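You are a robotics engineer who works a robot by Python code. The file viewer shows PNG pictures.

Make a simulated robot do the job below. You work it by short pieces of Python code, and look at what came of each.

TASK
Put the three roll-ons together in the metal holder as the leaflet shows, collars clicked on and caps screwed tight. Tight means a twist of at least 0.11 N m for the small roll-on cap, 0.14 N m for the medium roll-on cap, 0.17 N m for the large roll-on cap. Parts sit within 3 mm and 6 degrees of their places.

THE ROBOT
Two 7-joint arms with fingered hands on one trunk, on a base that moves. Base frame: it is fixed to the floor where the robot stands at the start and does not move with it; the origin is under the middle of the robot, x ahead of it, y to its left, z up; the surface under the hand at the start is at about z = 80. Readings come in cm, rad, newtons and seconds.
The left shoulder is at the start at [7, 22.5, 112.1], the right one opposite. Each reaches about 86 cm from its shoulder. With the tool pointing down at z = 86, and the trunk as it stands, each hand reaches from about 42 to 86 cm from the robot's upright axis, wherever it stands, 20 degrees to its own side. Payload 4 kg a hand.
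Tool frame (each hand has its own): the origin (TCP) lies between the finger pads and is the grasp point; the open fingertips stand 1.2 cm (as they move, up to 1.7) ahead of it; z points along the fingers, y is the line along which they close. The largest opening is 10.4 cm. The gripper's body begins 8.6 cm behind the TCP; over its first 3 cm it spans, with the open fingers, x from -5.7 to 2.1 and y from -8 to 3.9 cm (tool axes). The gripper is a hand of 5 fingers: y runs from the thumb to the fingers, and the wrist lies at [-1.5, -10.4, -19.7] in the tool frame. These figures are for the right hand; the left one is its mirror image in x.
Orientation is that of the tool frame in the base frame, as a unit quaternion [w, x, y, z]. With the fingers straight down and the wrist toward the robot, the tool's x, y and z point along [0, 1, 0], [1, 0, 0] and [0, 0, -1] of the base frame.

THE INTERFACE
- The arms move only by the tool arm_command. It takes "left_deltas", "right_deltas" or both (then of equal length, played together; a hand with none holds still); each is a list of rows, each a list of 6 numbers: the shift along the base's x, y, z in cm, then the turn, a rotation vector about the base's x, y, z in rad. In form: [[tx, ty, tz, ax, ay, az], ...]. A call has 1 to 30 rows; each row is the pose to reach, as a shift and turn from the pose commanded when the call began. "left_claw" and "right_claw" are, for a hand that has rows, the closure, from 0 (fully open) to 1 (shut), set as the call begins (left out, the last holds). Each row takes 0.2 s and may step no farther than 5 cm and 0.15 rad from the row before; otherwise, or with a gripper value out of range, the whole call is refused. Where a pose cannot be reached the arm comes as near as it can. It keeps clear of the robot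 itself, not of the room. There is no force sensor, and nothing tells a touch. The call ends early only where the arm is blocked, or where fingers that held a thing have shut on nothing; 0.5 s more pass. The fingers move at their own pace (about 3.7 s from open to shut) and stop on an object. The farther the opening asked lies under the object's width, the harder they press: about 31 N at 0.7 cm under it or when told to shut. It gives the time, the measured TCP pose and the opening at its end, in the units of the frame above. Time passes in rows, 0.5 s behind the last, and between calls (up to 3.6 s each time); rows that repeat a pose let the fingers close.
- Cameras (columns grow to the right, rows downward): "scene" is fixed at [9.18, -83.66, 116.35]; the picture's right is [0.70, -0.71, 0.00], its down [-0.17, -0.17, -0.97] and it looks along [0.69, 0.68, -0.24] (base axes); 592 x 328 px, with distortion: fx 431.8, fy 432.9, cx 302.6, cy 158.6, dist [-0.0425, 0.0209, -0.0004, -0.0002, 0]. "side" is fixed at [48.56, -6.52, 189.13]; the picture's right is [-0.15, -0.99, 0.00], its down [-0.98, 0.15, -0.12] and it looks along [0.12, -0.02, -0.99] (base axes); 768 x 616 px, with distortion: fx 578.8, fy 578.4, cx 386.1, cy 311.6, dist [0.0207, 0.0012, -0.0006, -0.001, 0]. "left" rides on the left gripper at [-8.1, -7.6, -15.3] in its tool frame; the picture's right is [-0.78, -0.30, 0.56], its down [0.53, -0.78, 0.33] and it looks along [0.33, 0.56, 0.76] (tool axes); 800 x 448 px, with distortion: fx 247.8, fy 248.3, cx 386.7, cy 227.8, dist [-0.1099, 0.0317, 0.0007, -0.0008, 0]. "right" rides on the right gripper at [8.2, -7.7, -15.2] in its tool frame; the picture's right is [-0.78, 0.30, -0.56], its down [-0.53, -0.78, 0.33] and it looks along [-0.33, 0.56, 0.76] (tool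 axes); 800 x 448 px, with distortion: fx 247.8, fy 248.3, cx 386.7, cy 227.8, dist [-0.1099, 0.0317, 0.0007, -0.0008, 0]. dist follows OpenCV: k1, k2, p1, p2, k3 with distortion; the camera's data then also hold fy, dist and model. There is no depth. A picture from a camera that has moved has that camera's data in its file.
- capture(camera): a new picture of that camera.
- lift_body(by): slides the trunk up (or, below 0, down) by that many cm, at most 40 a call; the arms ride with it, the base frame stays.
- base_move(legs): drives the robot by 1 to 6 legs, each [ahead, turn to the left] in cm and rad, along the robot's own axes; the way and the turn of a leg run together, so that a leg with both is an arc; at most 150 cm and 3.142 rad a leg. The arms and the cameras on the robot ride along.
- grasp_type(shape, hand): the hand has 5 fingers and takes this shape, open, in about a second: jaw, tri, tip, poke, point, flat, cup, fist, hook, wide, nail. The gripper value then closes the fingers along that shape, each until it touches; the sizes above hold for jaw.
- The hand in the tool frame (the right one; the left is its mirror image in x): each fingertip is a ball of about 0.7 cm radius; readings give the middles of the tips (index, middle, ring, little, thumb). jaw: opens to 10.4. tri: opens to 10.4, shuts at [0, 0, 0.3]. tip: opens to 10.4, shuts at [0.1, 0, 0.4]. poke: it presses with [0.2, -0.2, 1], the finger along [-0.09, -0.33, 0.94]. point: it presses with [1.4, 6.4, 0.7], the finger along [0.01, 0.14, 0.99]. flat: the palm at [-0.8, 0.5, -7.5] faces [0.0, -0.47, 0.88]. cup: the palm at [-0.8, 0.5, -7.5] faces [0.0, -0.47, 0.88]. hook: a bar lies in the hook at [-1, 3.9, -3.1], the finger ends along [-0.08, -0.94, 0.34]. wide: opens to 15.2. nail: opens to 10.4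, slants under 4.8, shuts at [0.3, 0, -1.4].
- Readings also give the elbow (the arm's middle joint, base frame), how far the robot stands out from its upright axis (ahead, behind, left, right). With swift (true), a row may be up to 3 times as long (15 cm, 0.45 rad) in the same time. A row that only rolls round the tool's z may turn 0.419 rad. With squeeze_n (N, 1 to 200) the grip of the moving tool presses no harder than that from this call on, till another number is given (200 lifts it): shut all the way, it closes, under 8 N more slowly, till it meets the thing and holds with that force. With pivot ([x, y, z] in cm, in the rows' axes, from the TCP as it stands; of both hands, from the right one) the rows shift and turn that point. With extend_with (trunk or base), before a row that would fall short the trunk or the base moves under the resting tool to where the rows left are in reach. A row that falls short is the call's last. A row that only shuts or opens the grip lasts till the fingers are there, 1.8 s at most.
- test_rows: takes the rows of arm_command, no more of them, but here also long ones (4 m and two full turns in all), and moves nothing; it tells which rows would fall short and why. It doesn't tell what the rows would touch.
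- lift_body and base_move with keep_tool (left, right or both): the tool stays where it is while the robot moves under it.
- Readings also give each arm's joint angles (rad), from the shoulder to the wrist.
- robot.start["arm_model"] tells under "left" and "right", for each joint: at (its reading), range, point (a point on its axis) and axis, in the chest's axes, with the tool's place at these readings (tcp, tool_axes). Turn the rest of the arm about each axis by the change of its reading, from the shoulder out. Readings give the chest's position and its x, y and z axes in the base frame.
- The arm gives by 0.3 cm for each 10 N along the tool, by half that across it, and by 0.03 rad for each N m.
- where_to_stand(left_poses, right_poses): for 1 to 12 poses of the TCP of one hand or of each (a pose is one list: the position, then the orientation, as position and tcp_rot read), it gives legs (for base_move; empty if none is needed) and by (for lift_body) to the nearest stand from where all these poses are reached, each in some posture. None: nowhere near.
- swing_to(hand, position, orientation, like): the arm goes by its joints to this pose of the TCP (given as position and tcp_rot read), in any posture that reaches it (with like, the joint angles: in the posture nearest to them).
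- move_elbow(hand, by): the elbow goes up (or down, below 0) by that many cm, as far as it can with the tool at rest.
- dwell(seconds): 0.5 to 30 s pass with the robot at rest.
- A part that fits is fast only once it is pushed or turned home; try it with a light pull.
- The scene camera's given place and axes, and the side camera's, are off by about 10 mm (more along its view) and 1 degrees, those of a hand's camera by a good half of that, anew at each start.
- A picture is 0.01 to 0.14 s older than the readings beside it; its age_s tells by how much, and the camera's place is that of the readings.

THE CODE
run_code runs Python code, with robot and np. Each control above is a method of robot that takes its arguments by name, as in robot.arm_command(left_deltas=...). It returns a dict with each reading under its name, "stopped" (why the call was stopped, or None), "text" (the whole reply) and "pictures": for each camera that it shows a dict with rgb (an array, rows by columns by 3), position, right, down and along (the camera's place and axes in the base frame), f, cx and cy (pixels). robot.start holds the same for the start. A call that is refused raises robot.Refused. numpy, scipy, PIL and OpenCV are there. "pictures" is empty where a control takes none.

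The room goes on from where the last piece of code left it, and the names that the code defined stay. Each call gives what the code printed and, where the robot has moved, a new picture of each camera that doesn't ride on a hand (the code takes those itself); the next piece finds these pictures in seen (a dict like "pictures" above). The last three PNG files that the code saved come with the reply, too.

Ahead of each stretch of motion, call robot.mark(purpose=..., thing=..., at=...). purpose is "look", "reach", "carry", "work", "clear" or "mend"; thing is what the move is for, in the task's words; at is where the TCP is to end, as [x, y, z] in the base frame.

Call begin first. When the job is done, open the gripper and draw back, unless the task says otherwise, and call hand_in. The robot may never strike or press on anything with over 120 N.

Request:
begin()

```text
The code runs in /workdir/runs/start0.
time: 0.0
left_position: [52.76, 30.81, 113.1]
left_tcp_rot: [0.0, 0.707, 0.708, 0.0]
left_finger_gap: 10.34
left_shape: jaw
left_fingertips: [[-0.66, 5.82, 0.34], [1.06, 5.87, 0.35], [2.68, 5.99, 0.06], [4.34, 5.63, -1.84], [0.07, -5.82, 0.23]]
left_joint angles: [1.323, 0.826, -0.471, 1.833, 1.072, -2.011, 0.569]
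left_elbow: [29.61, 46.16, 108.03]
right_position: [49.27, -12.82, 113.99]
right_tcp_rot: [0.0, 0.707, 0.707, -0.001]
right_finger_gap: 10.38
right_shape: jaw
right_fingertips: [[0.57, 5.79, 0.25], [-1.15, 5.95, 0.34], [-2.8, 5.91, 0.02], [-4.3, 5.64, -1.8], [0.07, -5.9, 0.2]]
right_joint angles: [1.648, 0.578, -0.916, 1.946, 1.213, -2.011, 1.131]
right_elbow: [35.58, -39.29, 115.64]
trunk travel left (down, up): [-61.6, 32.4]
robot x, y, heading: [0.14, -0.28, 0.002]
stands out: [60.3, 27.0, 54.2, 46.9]
chest position: [0.03, 0.13, 112.05]
chest axes: [[1.0, 0.0, -0.0002], [0.0, 1.0, -0.0001], [0.0002, 0.0001, 1.0]]
at 0 s; pictures: scene, side
```

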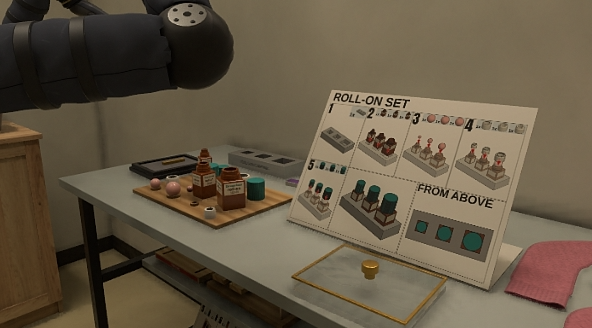

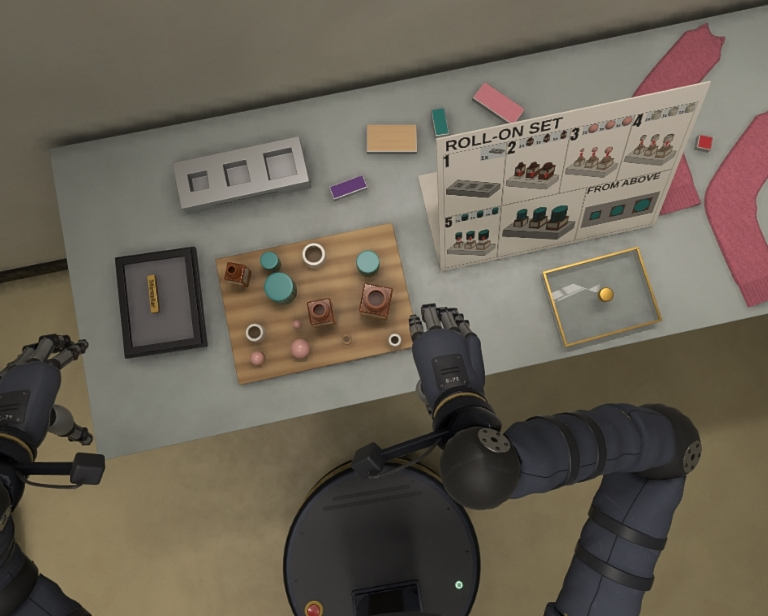

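```python
import numpy as np, cv2
from PIL import Image
print(robot.start.keys())
print(robot.start['arm_model'])
P={}
for c in ['scene','side','left','right']:
    r=robot.capture(camera=c)
    P[c]=r['pictures'][c]
    print(c,{k:v for k,v in P[c].items() if k!='rgb'})
def crop(p,box,s,name):
    im=Image.fromarray(p['rgb'] if isinstance(p,dict) else p).crop(box)
    im=im.resize((int(im.width*s),int(im.height*s)),Image.LANCZOS); im.save(name)
crop(P['side'],(420,70,730,280),5,'a.png')
crop(P['scene'],(280,80,545,295),5,'b.png')
crop(P['side'],(160,120,440,400),5,'c.png')
```

```text
dict_keys(['stopped', 'text', 'time', 'left_position', 'left_tcp_rot', 'left_finger_gap', 'left_shape', 'left_fingertips', 'left_joint angles', 'left_elbow', 'right_position', 'right_tcp_rot', 'right_finger_gap', 'right_shape', 'right_fingertips', 'right_joint angles', 'right_elbow', 'trunk travel left (down, up)', 'robot x, y, heading', 'stands out', 'chest position', 'chest axes', 'pictures', 'arm_model'])
{'left': {'at': [1.32296, 0.82606, -0.47106, 1.8326, 1.07216, -2.0101, 0.56933], 'range': [[-1.15192, 2.96706], [-0.40143, 2.56563], [-2.56563, 2.56563], [0.03491, 2.51327], [-2.86234, 2.86234], [-2.00713, 2.00713], [-3.00197, 3.00197]], 'point': [[6.98, 15.49, 0.01], [6.98, 22.49, 0.01], [13.48, 29.77, -1.63], [29.75, 46.14, -3.91], [34.8, 42.57, 4.1], [42.25, 32.29, 20.93], [45.56, 32.29, 16.53]], 'axis': [[0.0, -1.0, -0.0001], [0.2452, -0.0001, 0.9695], [-0.6571, -0.7353, 0.1661], [0.5239, -0.6039, -0.6007], [-0.3535, 0.4875, -0.7984], [-0.43, -0.8426, -0.3241], [-0.6016, -0.0003, 0.7988]], 'slides': [False, False, False, False, False, False, False], 'tcp': [52.69, 30.79, 1.2], 'tool_axes': [[-0.0007, 1.0, -0.0002], [1.0, 0.0007, -0.0003], [-0.0003, -0.0002, -1.0]]}, 'right': {'at':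 [1.64794, 0.57805, -0.917, 1.94657, 1.21353, -2.0101, 1.1315], 'range': [[-1.15192, 2.96706], [-0.40143, 2.56563], [-2.56563, 2.56563], [0.03491, 2.51327], [-2.86234, 2.86234], [-2.00713, 2.00713], [-3.00197, 3.00197]], 'point': [[6.98, -15.51, 0.01], [6.98, -22.51, 0.01], [15.25, -27.92, 0.65], [35.3, -39.21, 3.42], [37.66, -31.62, 9.68], [38.76, -14.35, 21.73], [42.07, -14.35, 17.34]], 'axis': [[0.0, -1.0, -0.0001], [0.0773, 0.0001, -0.997], [0.835, -0.5464, 0.0647], [-0.3927, -0.5094, 0.7657], [0.0522, 0.8189, 0.5715], [0.7229, -0.4258, 0.5442], [0.6014, 0.0, -0.7989]], 'slides': [False, False, False, False, False, False, False], 'tcp': [49.19, -12.85, 2.0], 'tool_axes': [[0.0004, 1.0, 0.0003], [1.0, -0.0004, -0.0005], [-0.0005, 0.0003, -1.0]]}}
scene {'position': array([  9.18, -83.66, 116.35]), 'right': array([ 0.7044, -0.7098,  0.    ]), 'down': array([-0.1695, -0.1682, -0.9711]), 'along': array([ 0.6893,  0.684 , -0.2388]), 'f': 431.8, 'cx': 302.6, 'cy': 158.6, 'fy': 432.9, 'dist': array([-0.0425,  0.0209, -0.0004, -0.0002,  0.    ]), 'model': 'radial', 'age_s': 0.108}
side {'position': array([ 48.56,  -6.52, 189.13]), 'right': array([-0.1522, -0.9883,  0.    ]), 'down': array([-0.9812,  0.1511, -0.12  ]), 'along': array([ 0.1186, -0.0183, -0.9928]), 'f': 578.8, 'cx': 386.1, 'cy': 311.6, 'fy': 578.4, 'dist': array([ 0.0207,  0.0012, -0.0006, -0.001 ,  0.    ]), 'model': 'radial', 'age_s': 0.066}
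left {'position': array([ 45.12,  22.57, 128.41]), 'right': array([-0.2977, -0.7763, -0.5556]), 'down': array([-0.7769,  0.5351, -0.3315]), 'along': array([ 0.5547,  0.333 , -0.7625]), 'f': 247.8, 'cx': 386.7, 'cy': 227.8, 'fy': 248.3, 'dist': array([-0.1099,  0.0317,  0.0007, -0.0008,  0.    ]), 'model': 'radial', 'age_s': 0.046}
right {'position': array([ 41.5 ,  -4.7 , 129.25]), 'right': array([ 0.2962, -0.7763,  0.5564]), 'down': array([-0.7778, -0.5341, -0.3311]), 'along': array([ 0.5543, -0.3347, -0.7621]), 'f': 247.8, 'cx': 386.7, 'cy': 227.8, 'fy': 248.3, 'dist': array([-0.1099,  0.0317,  0.0007, -0.0008,  0.    ]), 'model': 'radial', 'age_s': 0.025}
at 0 s; pictures: a.png, b.png, c.png
```

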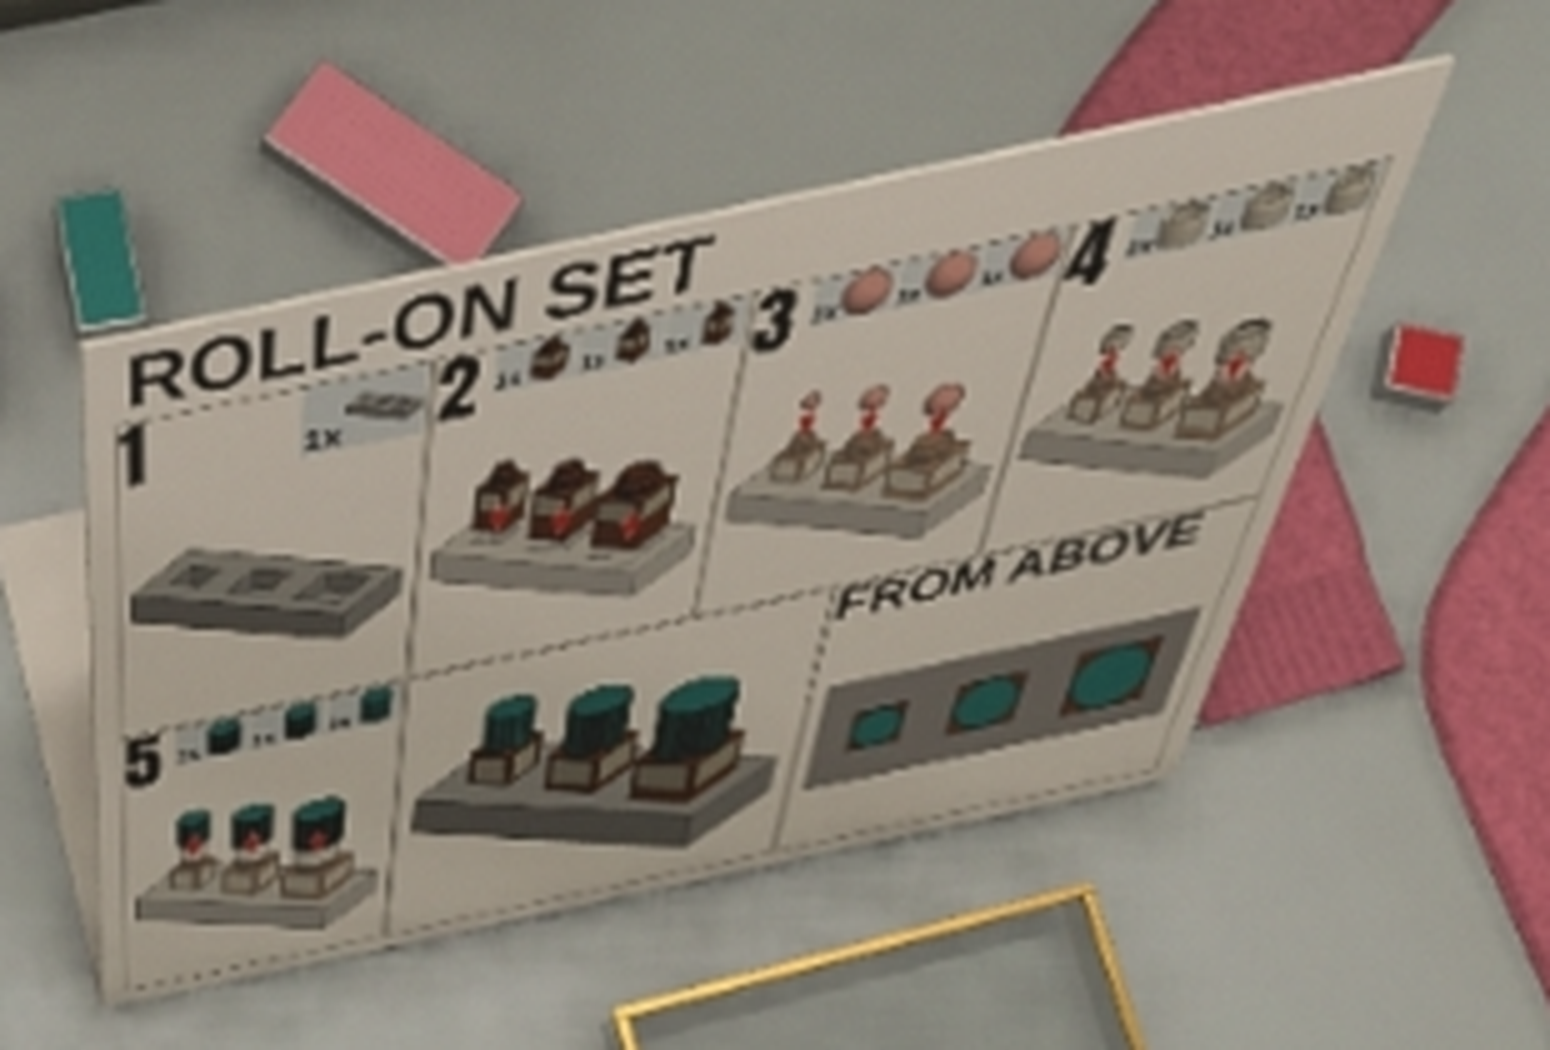

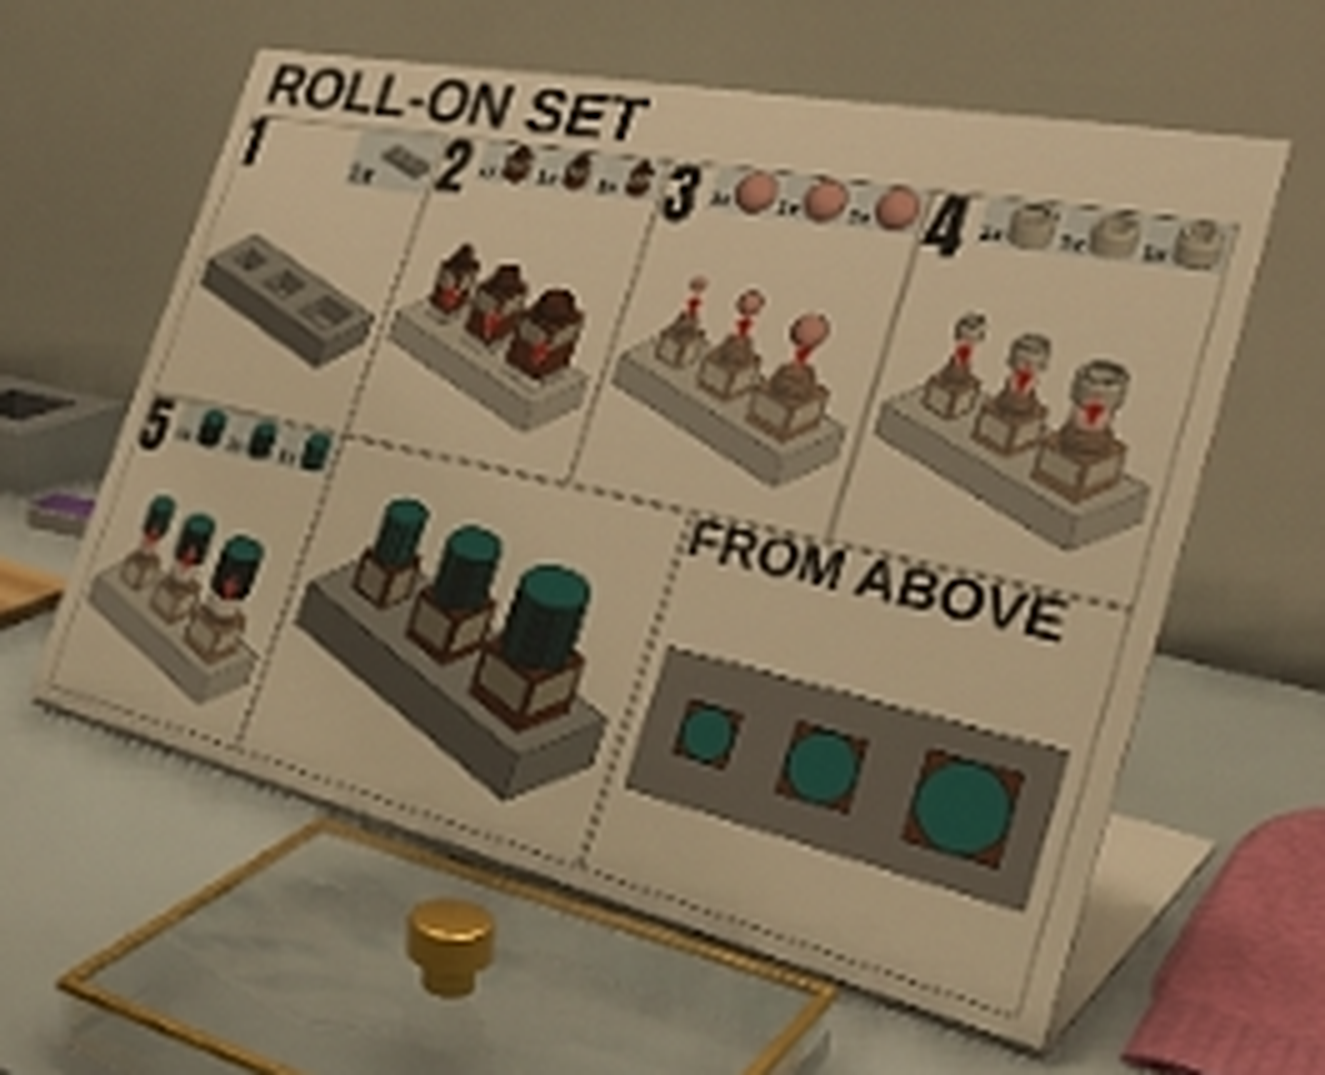

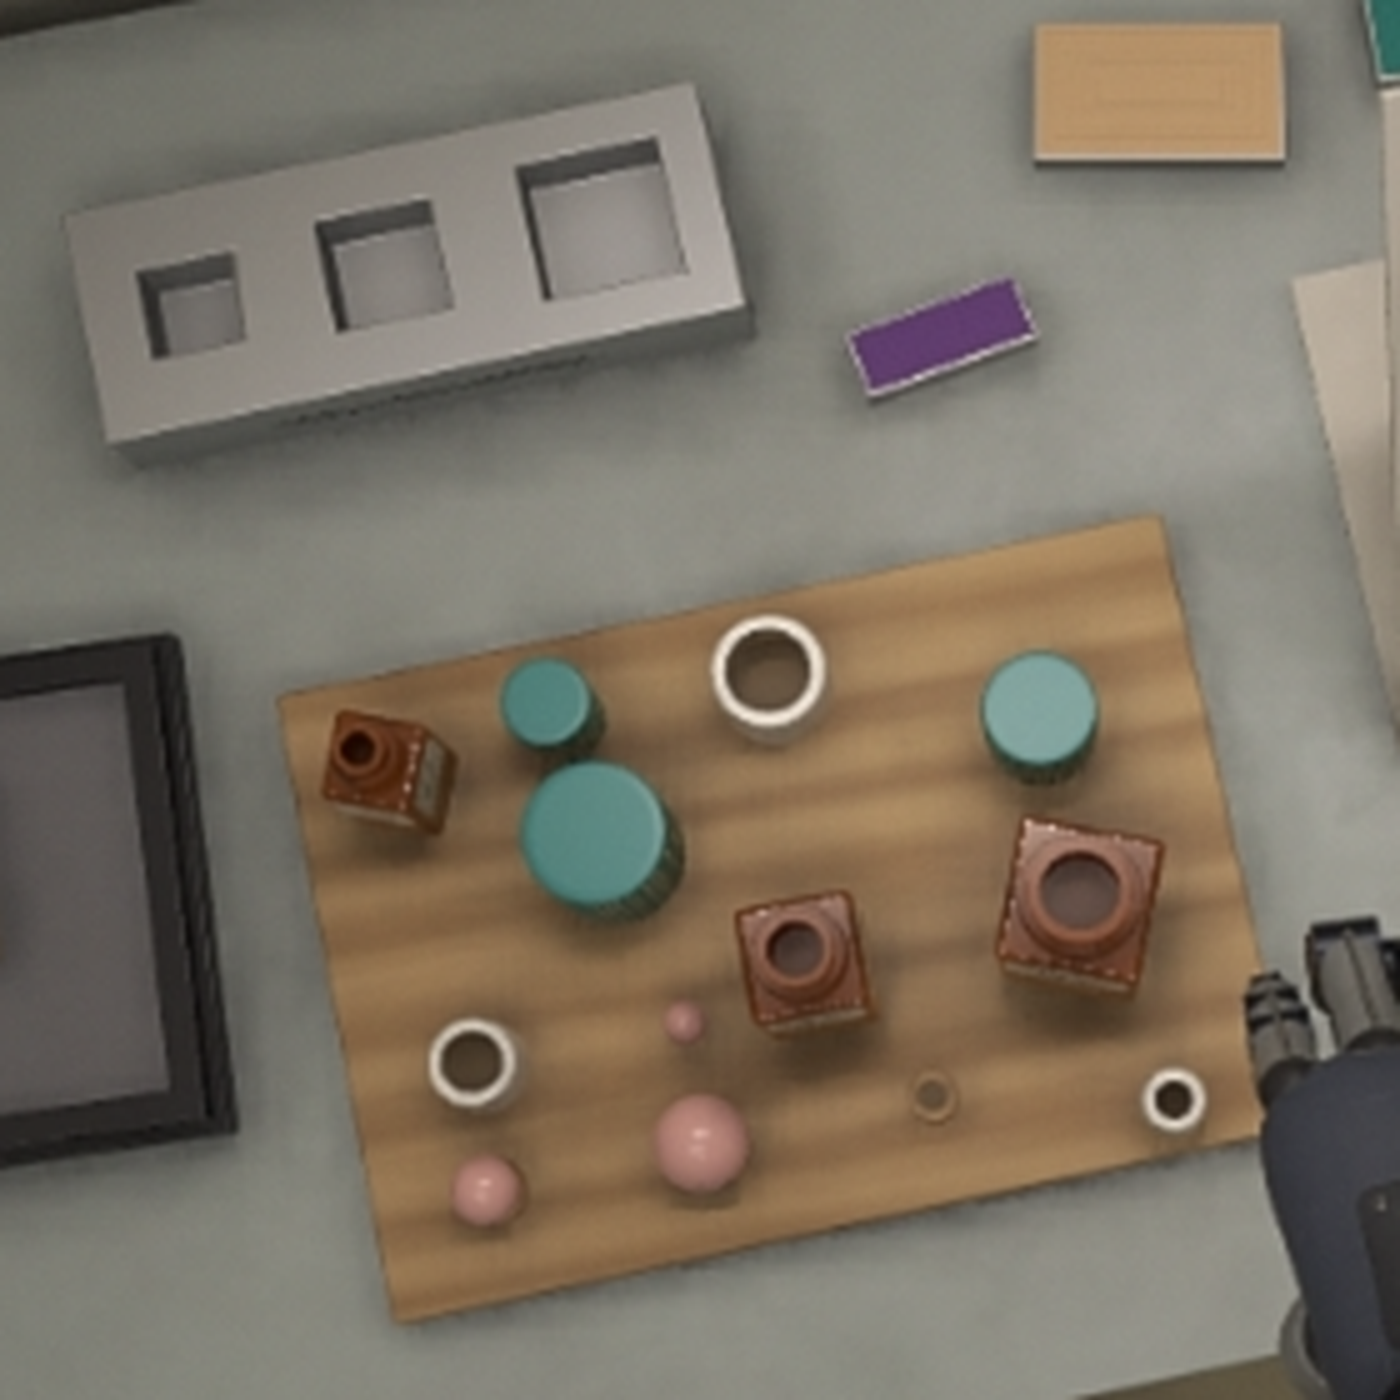

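```python
crop(P['left'],(0,0,800,448),2,'a.png')
crop(P['right'],(0,0,800,448),2,'b.png')
crop(P['scene'],(120,135,320,240),8,'c.png')
```

```text
at 0 s; pictures: a.png, b.png, c.png
```

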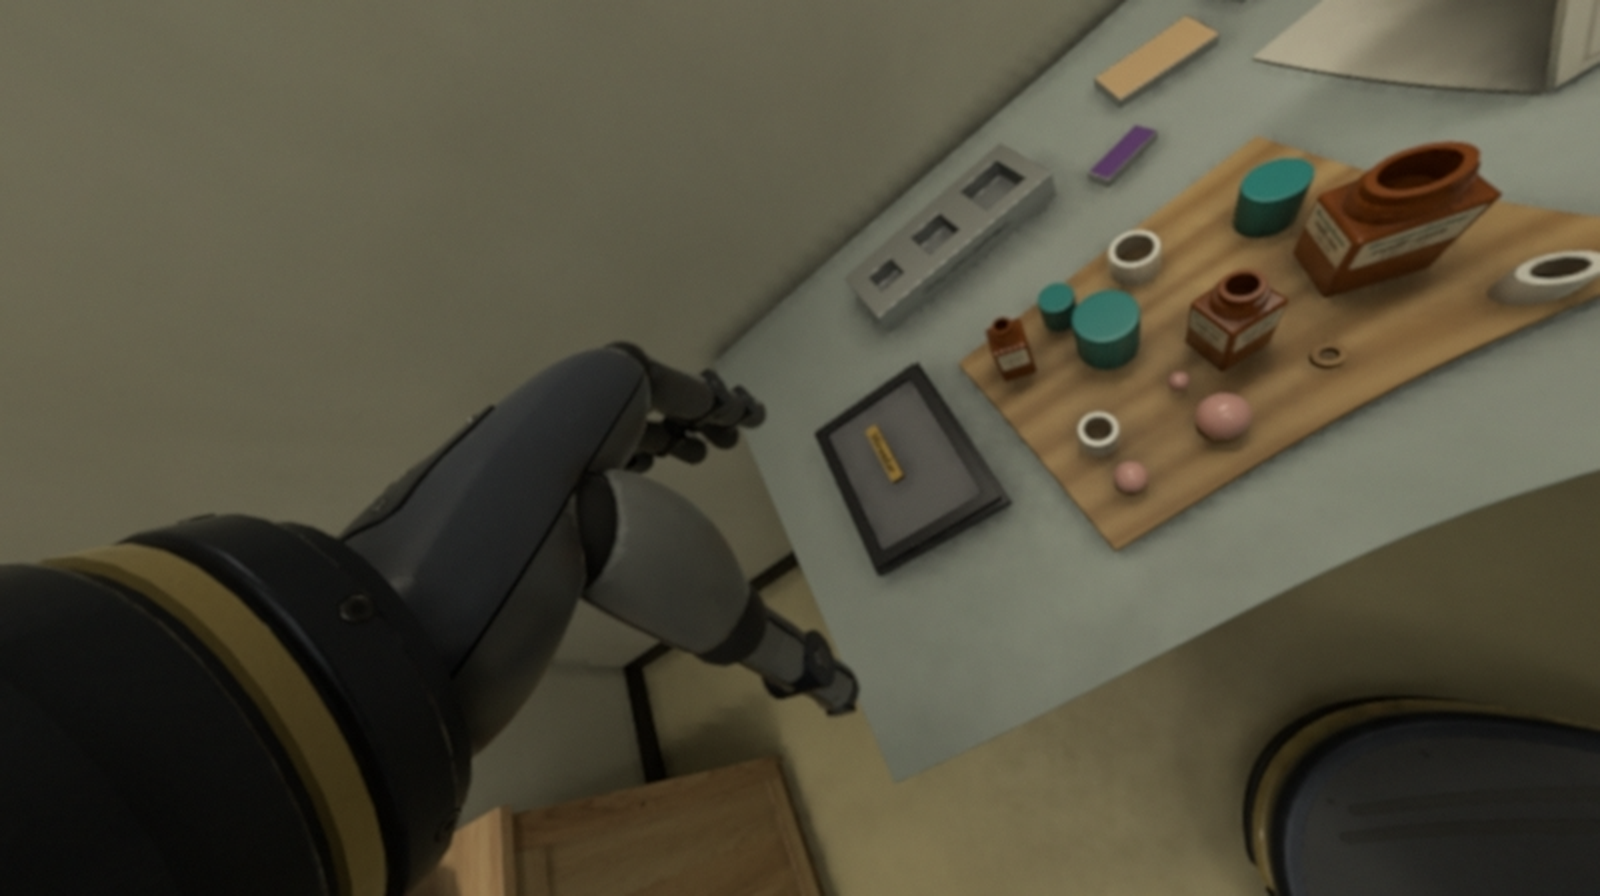

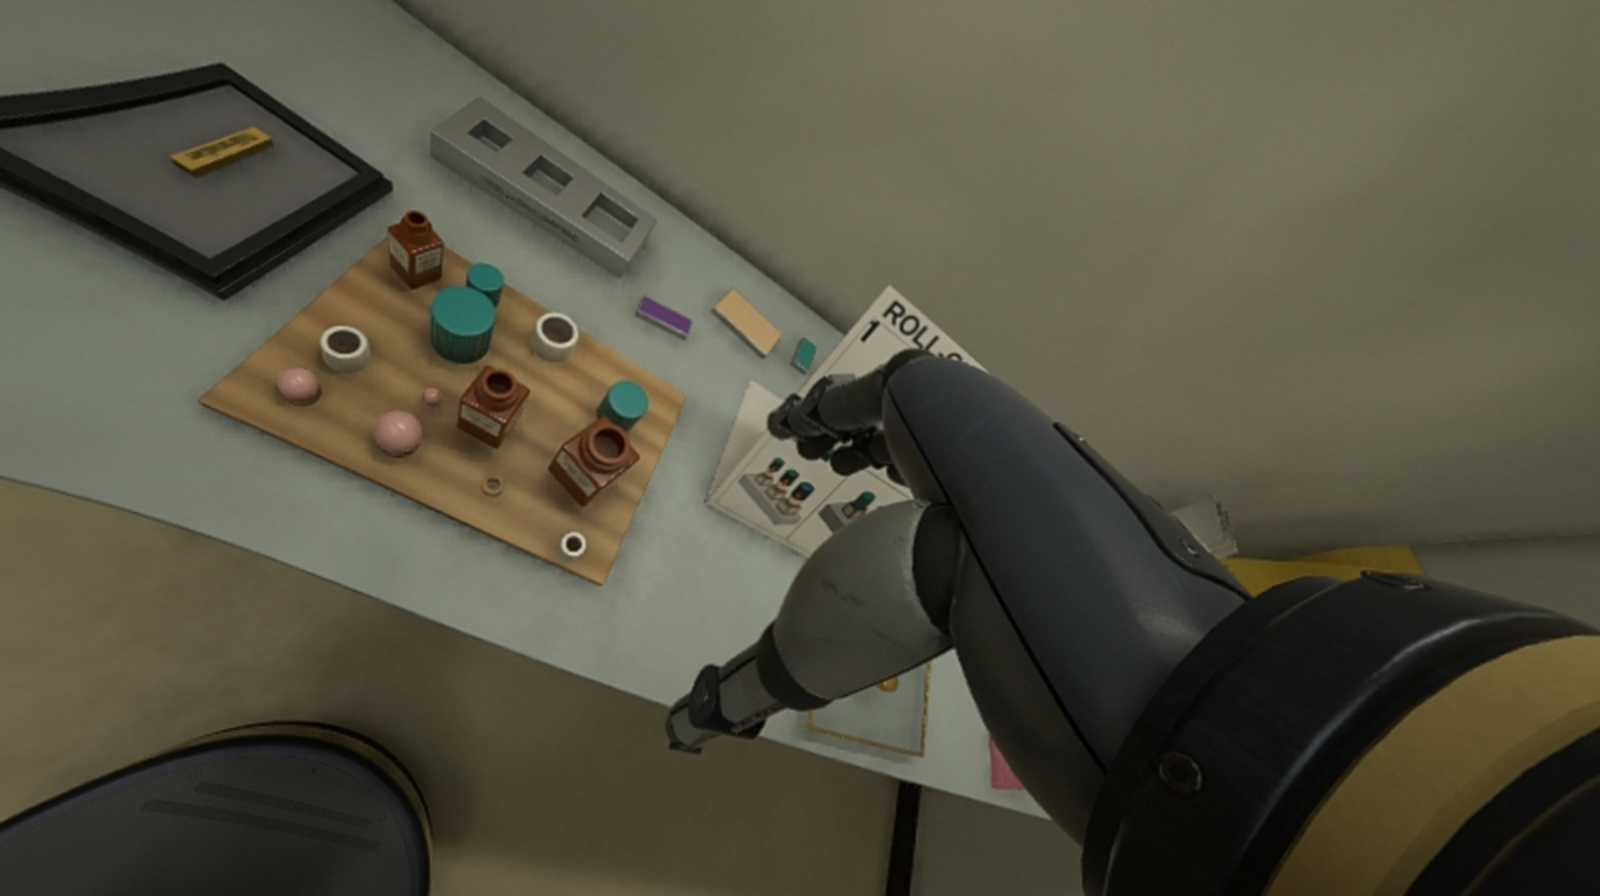

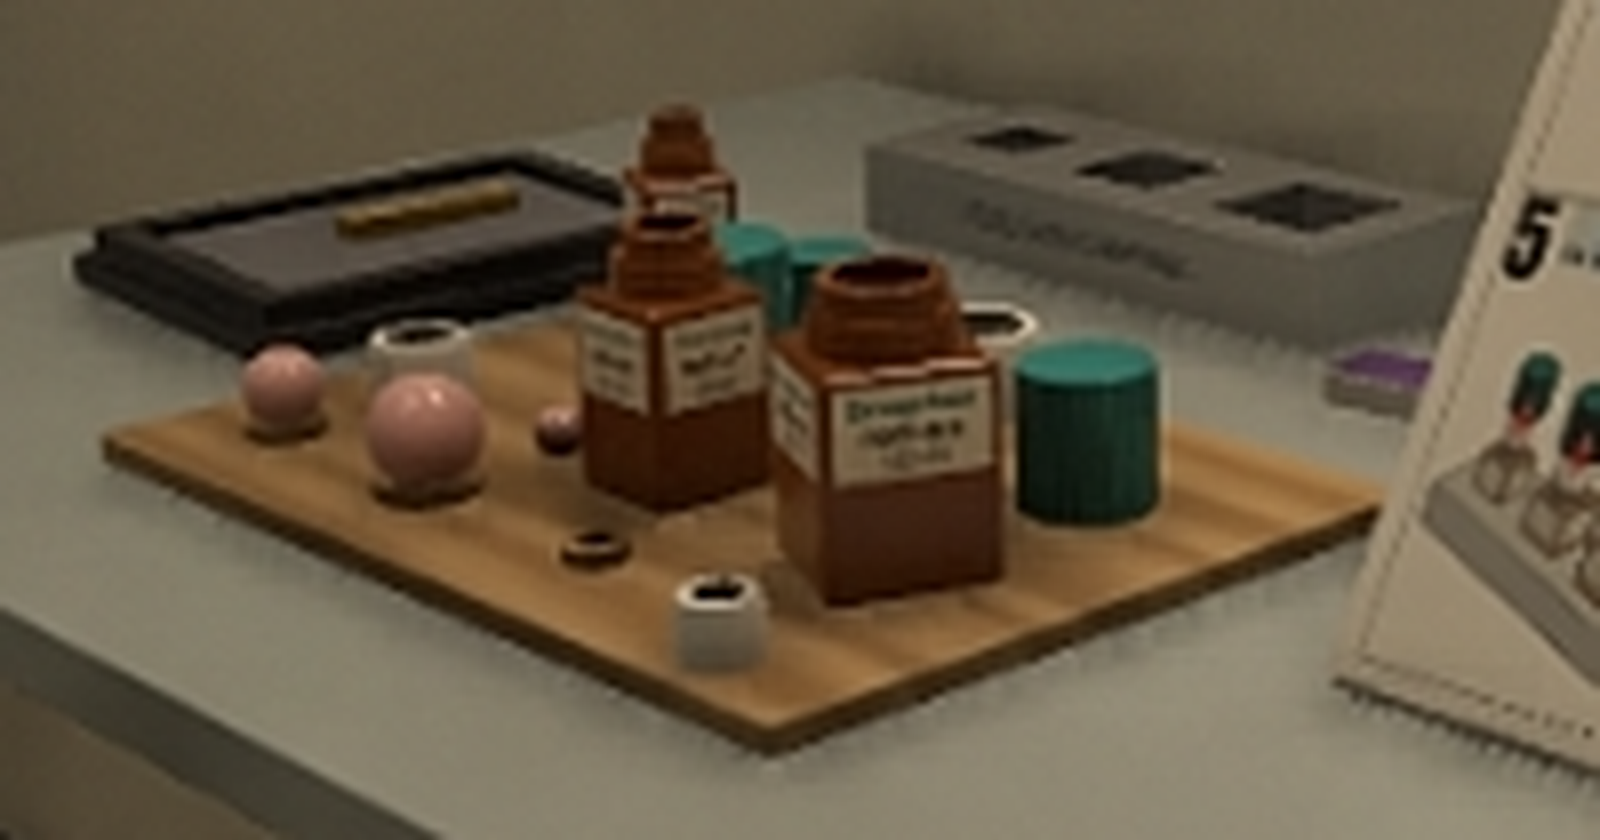

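```python
from scipy.spatial.transform import Rotation as Rot
from scipy.optimize import least_squares
from scipy import ndimage as ndi
def camR(p):
    R=np.array([p['right'],p['down'],p['along']]).T
    u,s,vt=np.linalg.svd(R); return u@vt
def mkcam(p,R=None,t=None):
    return dict(R=camR(p) if R is None else R,t=np.array(p['position'],float) if t is None else t,f=p['f'],fy=p['fy'],cx=p['cx'],cy=p['cy'],dist=np.array(p['dist']),rgb=p['rgb'])
def proj(c,X):
    X=np.atleast_2d(X); Y=(X-c['t'])@c['R']
    x=Y[:,0]/Y[:,2]; y=Y[:,1]/Y[:,2]; k1,k2,p1,p2,k3=c['dist']; r2=x*x+y*y
    d=1+k1*r2+k2*r2**2+k3*r2**3
    xd=x*d+2*p1*x*y+p2*(r2+2*x*x); yd=y*d+p1*(r2+2*y*y)+2*p2*x*y
    return np.c_[c['f']*xd+c['cx'],c['fy']*yd+c['cy']]
def ray(c,uv):
    uv=np.atleast_2d(np.array(uv,float))
    K=np.array([[c['f'],0,c['cx']],[0,c['fy'],c['cy']],[0,0,1]])
    n=cv2.undistortPointsIter(uv[:,None,:],K,c['dist'],None,None,(3,100,1e-9))[:,0]
    d=np.c_[n,np.ones(len(n))]@c['R'].T
    return d/np.linalg.norm(d,axis=1)[:,None]
def onz(c,uv,z):
    d=ray(c,uv); return c['t']+d*((z-c['t'][2])/d[:,2])[:,None]
def tri(obs):
    A=np.zeros((3,3));b=np.zeros(3)
    for c,uv in obs:
        d=ray(c,uv)[0];M=np.eye(3)-np.outer(d,d);A+=M;b+=M@c['t']
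    return np.linalg.solve(A,b)
C={k:mkcam(P[k]) for k in P}
r2=robot.capture(camera='side')['pictures']['side']['rgb']
print(np.abs(r2.astype(float)-P['side']['rgb']).mean())
def S(x,y): return (160+x/5-.5,120+y/5-.5)
def SC(x,y): return (120+x/8-.5,135+y/8-.5)
def H(x,y): return (x/2-.5,y/2-.5)
F={
'ballM':dict(side=S(487,1190),scene=SC(283,388),left=H(1130,476),right=H(297,385)),
'ballL':dict(side=S(702,1142),scene=SC(426,433),left=H(1224,416),right=H(397,432)),
'ballS':dict(side=S(685,1021),left=H(1179,380),right=H(432,396)),
'b1':dict(side=S(395,1323),scene=SC(103,436),left=H(1117,547),right=H(200,401)),
'b2':dict(side=S(277,697),left=H(960,365)),
'b3':dict(side=S(1161,514),left=H(1259,137),right=H(686,399)),
'b4':dict(scene=SC(772,733),right=H(602,583)),
'capM':dict(side=S(1040,707),scene=SC(1087,362),left=H(1277,181),right=H(627,401)),
'capL':dict(side=S(595,834),left=H(1106,316),right=H(463,310)),
'capS':dict(side=S(545,702),left=H(1056,298),right=H(485,277)),
'colL':dict(side=S(768,670),left=H(1135,248),right=H(557,329)),
'colM':dict(side=S(471,1063),scene=SC(420,334),left=H(1098,428),right=H(344,342)),
'colS':dict(side=S(1174,1100),scene=SC(718,590),left=H(1561,268),right=H(573,544)),
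'botL':dict(side=S(1079,892),scene=SC(882,272),left=H(1421,169),right=H(608,442)),
'botM':dict(side=S(796,948),scene=SC(667,220),left=H(1243,285),right=H(498,383)),
'botS':dict(side=S(358,745),scene=SC(677,112),left=H(1002,323),right=H(415,218)),
'h1':dict(side=S(110,444),scene=SC(866,150),left=H(877,316),right=H(431,133)),
'h2':dict(side=S(66,216),left=H(848,281),right=H(477,97)),
'h3':dict(side=S(692,84),left=H(1001,144),right=H(657,219)),
'h4':dict(side=S(746,305),scene=SC(1318,262),left=H(1053,174),right=H(627,260)),
}
for k,o in F.items():
    X=tri([(C[c],uv) for c,uv in o.items()])
    print(k,X.round(2),{c:(proj(C[c],X)[0]-uv).round(1).tolist() for c,uv in o.items()})
```

```text
0.8227898403679653
ballM [55.58 14.78 84.96] {'side': [5.7, 3.4], 'scene': [-1.9, 0.0], 'left': [-3.0, 4.1], 'right': [6.8, -7.6]}
ballL [56.11  7.07 85.15] {'side': [4.9, 3.4], 'scene': [-2.5, -0.1], 'left': [-3.8, 3.6], 'right': [6.4, -6.6]}
ballS [60.27  7.27 84.79] {'side': [4.3, 5.1], 'left': [-2.7, 3.6], 'right': [4.3, -6.4]}
b1 [51.55 18.66 83.57] {'side': [7.2, 2.4], 'scene': [-1.3, -0.5], 'left': [-3.7, 5.1], 'right': [6.7, -7.7]}
b2 [74.74 20.27 83.99] {'side': [5.9, 3.8], 'left': [-6.2, -1.0]}
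b3 [ 76.77 -12.6   82.52] {'side': [3.5, 5.6], 'left': [-5.0, 5.3], 'right': [4.0, -4.3]}
b4 [ 53.47 -14.03  82.29] {'scene': [-4.3, 1.8], 'right': [4.2, -3.0]}
capM [69.52 -7.07 87.05] {'side': [3.9, 3.9], 'scene': [-3.5, 1.7], 'left': [-5.4, 3.6], 'right': [6.2, -5.4]}
capL [66.84  9.05 88.3 ] {'side': [4.3, 5.5], 'left': [-3.9, 3.7], 'right': [5.0, -5.1]}
capS [72.17 10.37 86.53] {'side': [4.9, 5.6], 'left': [-4.3, 3.6], 'right': [4.7, -4.5]}
colL [72.28  2.5  85.91] {'side': [3.9, 5.7], 'left': [-4.3, 3.7], 'right': [4.5, -4.3]}
colM [60.09 14.55 85.75] {'side': [6.1, 3.4], 'scene': [-2.3, 0.3], 'left': [-3.7, 3.3], 'right': [6.1, -6.9]}
colS [55.18 -9.65 84.86] {'side': [3.3, 2.8], 'scene': [-3.1, -0.0], 'left': [-9.7, 6.3], 'right': [5.7, -5.7]}
botL [62.22 -7.34 91.37] {'side': [3.4, 3.2], 'scene': [-3.7, 1.2], 'left': [-8.5, 5.3], 'right': [6.5, -5.6]}
botM [61.66  2.39 91.19] {'side': [4.0, 3.9], 'scene': [-3.1, 1.1], 'left': [-4.1, 2.9], 'right': [6.8, -6.8]}
botS [70.73 15.99 90.74] {'side': [6.2, 5.1], 'scene': [-2.6, 1.5], 'left': [-5.1, 2.2], 'right': [7.5, -6.3]}
h1 [84.45 24.55 85.61] {'side': [7.1, 4.5], 'scene': [-2.2, 1.7], 'left': [-4.6, 2.2], 'right': [6.4, -5.0]}
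h2 [93.45 25.6  84.41] {'side': [6.8, 6.5], 'left': [-6.2, 2.8], 'right': [5.6, -0.7]}
h3 [95.    2.11 85.1 ] {'side': [4.8, 5.6], 'left': [-4.9, 3.2], 'right': [3.5, -1.9]}
h4 [86.5   1.31 85.19] {'side': [4.5, 4.1], 'scene': [-2.9, 1.8], 'left': [-5.3, 2.3], 'right': [5.9, -2.8]}
at 0 s; pictures: none, as the robot has not moved
```

```python
def adj(c,d):
    c=dict(c); c['R']=c['R']@Rot.from_rotvec(d[3:]).as_matrix(); c['t']=c['t']+d[:3]; return c
names=list(F); cams=['side','scene','left','right']
X0=np.array([tri([(C[c],uv) for c,uv in F[k].items()]) for k in names])
sig={'side':(1,.017),'scene':(1,.017),'left':(.5,.01),'right':(.5,.01)}
def res(x):
    cc={c:adj(C[c],x[6*i:6*i+6]) for i,c in enumerate(cams)}; X=x[24:].reshape(-1,3); r=[]
    for k,Xk in zip(names,X):
        for c,uv in F[k].items(): r+=list((proj(cc[c],Xk)[0]-uv)/0.5)
    for i,c in enumerate(cams): r+=list(x[6*i:6*i+3]/sig[c][0])+list(x[6*i+3:6*i+6]/sig[c][1])
    for g in 'bh':
        z=np.array([X[names.index(g+str(i))][2] for i in (1,2,3,4)]); r+=list((z-z.mean())/0.02)
    return np.array(r)
s=least_squares(res,np.r_[np.zeros(24),X0.ravel()],loss='soft_l1')
C1={c:adj(C[c],s.x[6*i:6*i+6]) for i,c in enumerate(cams)}
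print(s.x[:24].reshape(4,6).round(3))
XB=dict(zip(names,s.x[24:].reshape(-1,3)))
for k,X in XB.items(): print(k,X.round(2),{c:(proj(C1[c],X)[0]-uv).round(1).tolist() for c,uv in F[k].items()})
def q2R(q): return Rot.from_quat([q[1],q[2],q[3],q[0]]).as_matrix()
st=robot.start
print(repr(st['left_tcp_rot']),repr(st['left_position']),repr(st['left_fingertips']))
def tipsW(r,h): return np.array(r[h+'_position'])+np.array(r[h+'_fingertips'])@q2R(r[h+'_tcp_rot']).T
def view(c,box,s,name,pts=(),lines=(),gain=1.0,gamma=1.0):
    im=Image.fromarray(c['rgb']).crop(box); im=np.array(im.resize((int(im.width*s),int(im.height*s)),Image.BICUBIC))
    im=np.clip(255*(im/255.*gain)**gamma,0,255).astype(np.uint8)
    T=lambda X:((proj(c,X)+.5-np.array(box[:2]))*s-.5)
    for X in pts:
        for u in T(X): cv2.circle(im,tuple(int(round(v)) for v in u),2,(0,255,0),-1)
    for L in lines:
        cv2.polylines(im,[(T(L)*16).astype(np.int32)],False,(255,255,0),1,cv2.LINE_AA,4)
    if name: Image.fromarray(im).save(name)
    return im
def sph(c,X,r,n=40):
    d=X-c['t'];L=np.linalg.norm(d);d=d/L;a=np.cross(d,[0.3,0.2,1]);a/=np.linalg.norm(a);b=np.cross(d,a)
    t=np.linspace(0,2*np.pi,n);return X-d*r*r/L+r*np.sqrt(1-r*r/L/L)*(np.outer(np.cos(t),a)+np.outer(np.sin(t),b))
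view(C1['left'],(280,160,480,380),5,'a.png',lines=[sph(C1['left'],X,.7) for X in tipsW(st,'left')],gamma=.6)
view(C1['right'],(300,160,500,380),5,'b.png',lines=[sph(C1['right'],X,.7) for X in tipsW(st,'right')],gamma=.6)
view(C1['side'],(0,310,140,500),6,'c.png',lines=[sph(C1['side'],X,.7) for X in tipsW(st,'left')],pts=[C1['left']['t']],gamma=.6)
```

```text
[[-0.476  0.37  -0.828  0.005  0.016 -0.002]
 [-0.164  0.118 -0.975 -0.008  0.004 -0.015]
 [-0.417  0.423  0.25  -0.004 -0.015  0.004]
 [ 1.33  -0.916  0.113 -0.004  0.003  0.002]]
ballM [56.27 14.69 82.39] {'side': [-0.3, 0.0], 'scene': [-0.0, 0.1], 'left': [0.4, 0.3], 'right': [0.3, -0.4]}
ballL [56.74  6.65 82.83] {'side': [0.0, 0.2], 'scene': [-0.2, -0.1], 'left': [-0.3, -0.1], 'right': [0.2, 0.2]}
ballS [61.37  6.76 81.97] {'side': [0.1, -0.0], 'left': [-0.0, -0.0], 'right': [-0.1, -0.0]}
b1 [52.15 18.74 80.76] {'side': [0.6, -0.6], 'scene': [0.0, 0.0], 'left': [-0.4, 0.5], 'right': [-0.1, 0.2]}
b2 [75.89 20.41 80.76] {'side': [-0.1, 0.4], 'left': [-0.1, -0.6]}
b3 [ 78.05 -13.63  80.76] {'side': [0.2, 0.2], 'left': [0.0, 0.1], 'right': [0.1, -1.3]}
b4 [ 54.26 -14.98  80.76] {'scene': [0.1, -0.1], 'right': [-0.1, 0.1]}
capM [70.29 -7.8  85.38] {'side': [-0.1, 0.4], 'scene': [-0.0, 0.5], 'left': [0.1, -0.1], 'right': [0.3, -0.9]}
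capL [68.    8.58 86.23] {'side': [-0.4, -0.2], 'left': [0.1, -0.2], 'right': [-0.1, 0.3]}
capS [73.42  9.93 84.58] {'side': [-0.1, -0.3], 'left': [0.2, -0.1], 'right': [-0.2, 0.1]}
colL [73.52  1.81 83.95] {'side': [-0.1, -0.1], 'left': [-0.0, -0.1], 'right': [-0.1, 0.1]}
colM [60.92 14.41 83.29] {'side': [0.1, -0.5], 'scene': [0.0, 0.1], 'left': [0.2, 0.0], 'right': [-0.4, -0.1]}
colS [ 55.69 -10.55  82.94] {'side': [0.1, 0.1], 'scene': [0.1, 0.0], 'left': [0.0, 0.0], 'right': [-0.1, -0.2]}
botL [62.79 -8.16 89.78] {'side': [0.2, -0.0], 'scene': [-0.2, -0.3], 'left': [-0.2, -0.0], 'right': [0.1, 0.4]}
botM [62.37  1.81 89.26] {'side': [-0.1, 0.1], 'scene': [0.1, 0.2], 'left': [0.0, -0.1], 'right': [-0.0, -0.1]}
botS [71.75 15.87 88.7 ] {'side': [0.0, 0.3], 'scene': [0.1, -0.0], 'left': [-0.0, 0.2], 'right': [0.3, -0.2]}
h1 [85.64 24.56 83.64] {'side': [0.2, -0.4], 'scene': [0.1, -0.2], 'left': [1.6, 0.6], 'right': [-0.2, -0.5]}
h2 [94.4  25.27 83.64] {'side': [-0.2, 0.6], 'left': [-0.6, -1.2], 'right': [0.2, 0.2]}
h3 [96.41  1.49 83.64] {'side': [0.2, -0.4], 'left': [-0.1, 0.2], 'right': [-0.7, 0.4]}
h4 [87.49  0.79 83.64] {'side': [-0.3, 0.1], 'scene': [-0.1, -0.1], 'left': [-0.1, -0.1], 'right': [0.4, 0.5]}
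[0.0, 0.707, 0.708, 0.0] [52.76, 30.81, 113.1] [[-0.66, 5.82, 0.34], [1.06, 5.87, 0.35], [2.68, 5.99, 0.06], [4.34, 5.63, -1.84], [0.07, -5.82, 0.23]]
at 0 s; pictures: a.png, b.png, c.png
```

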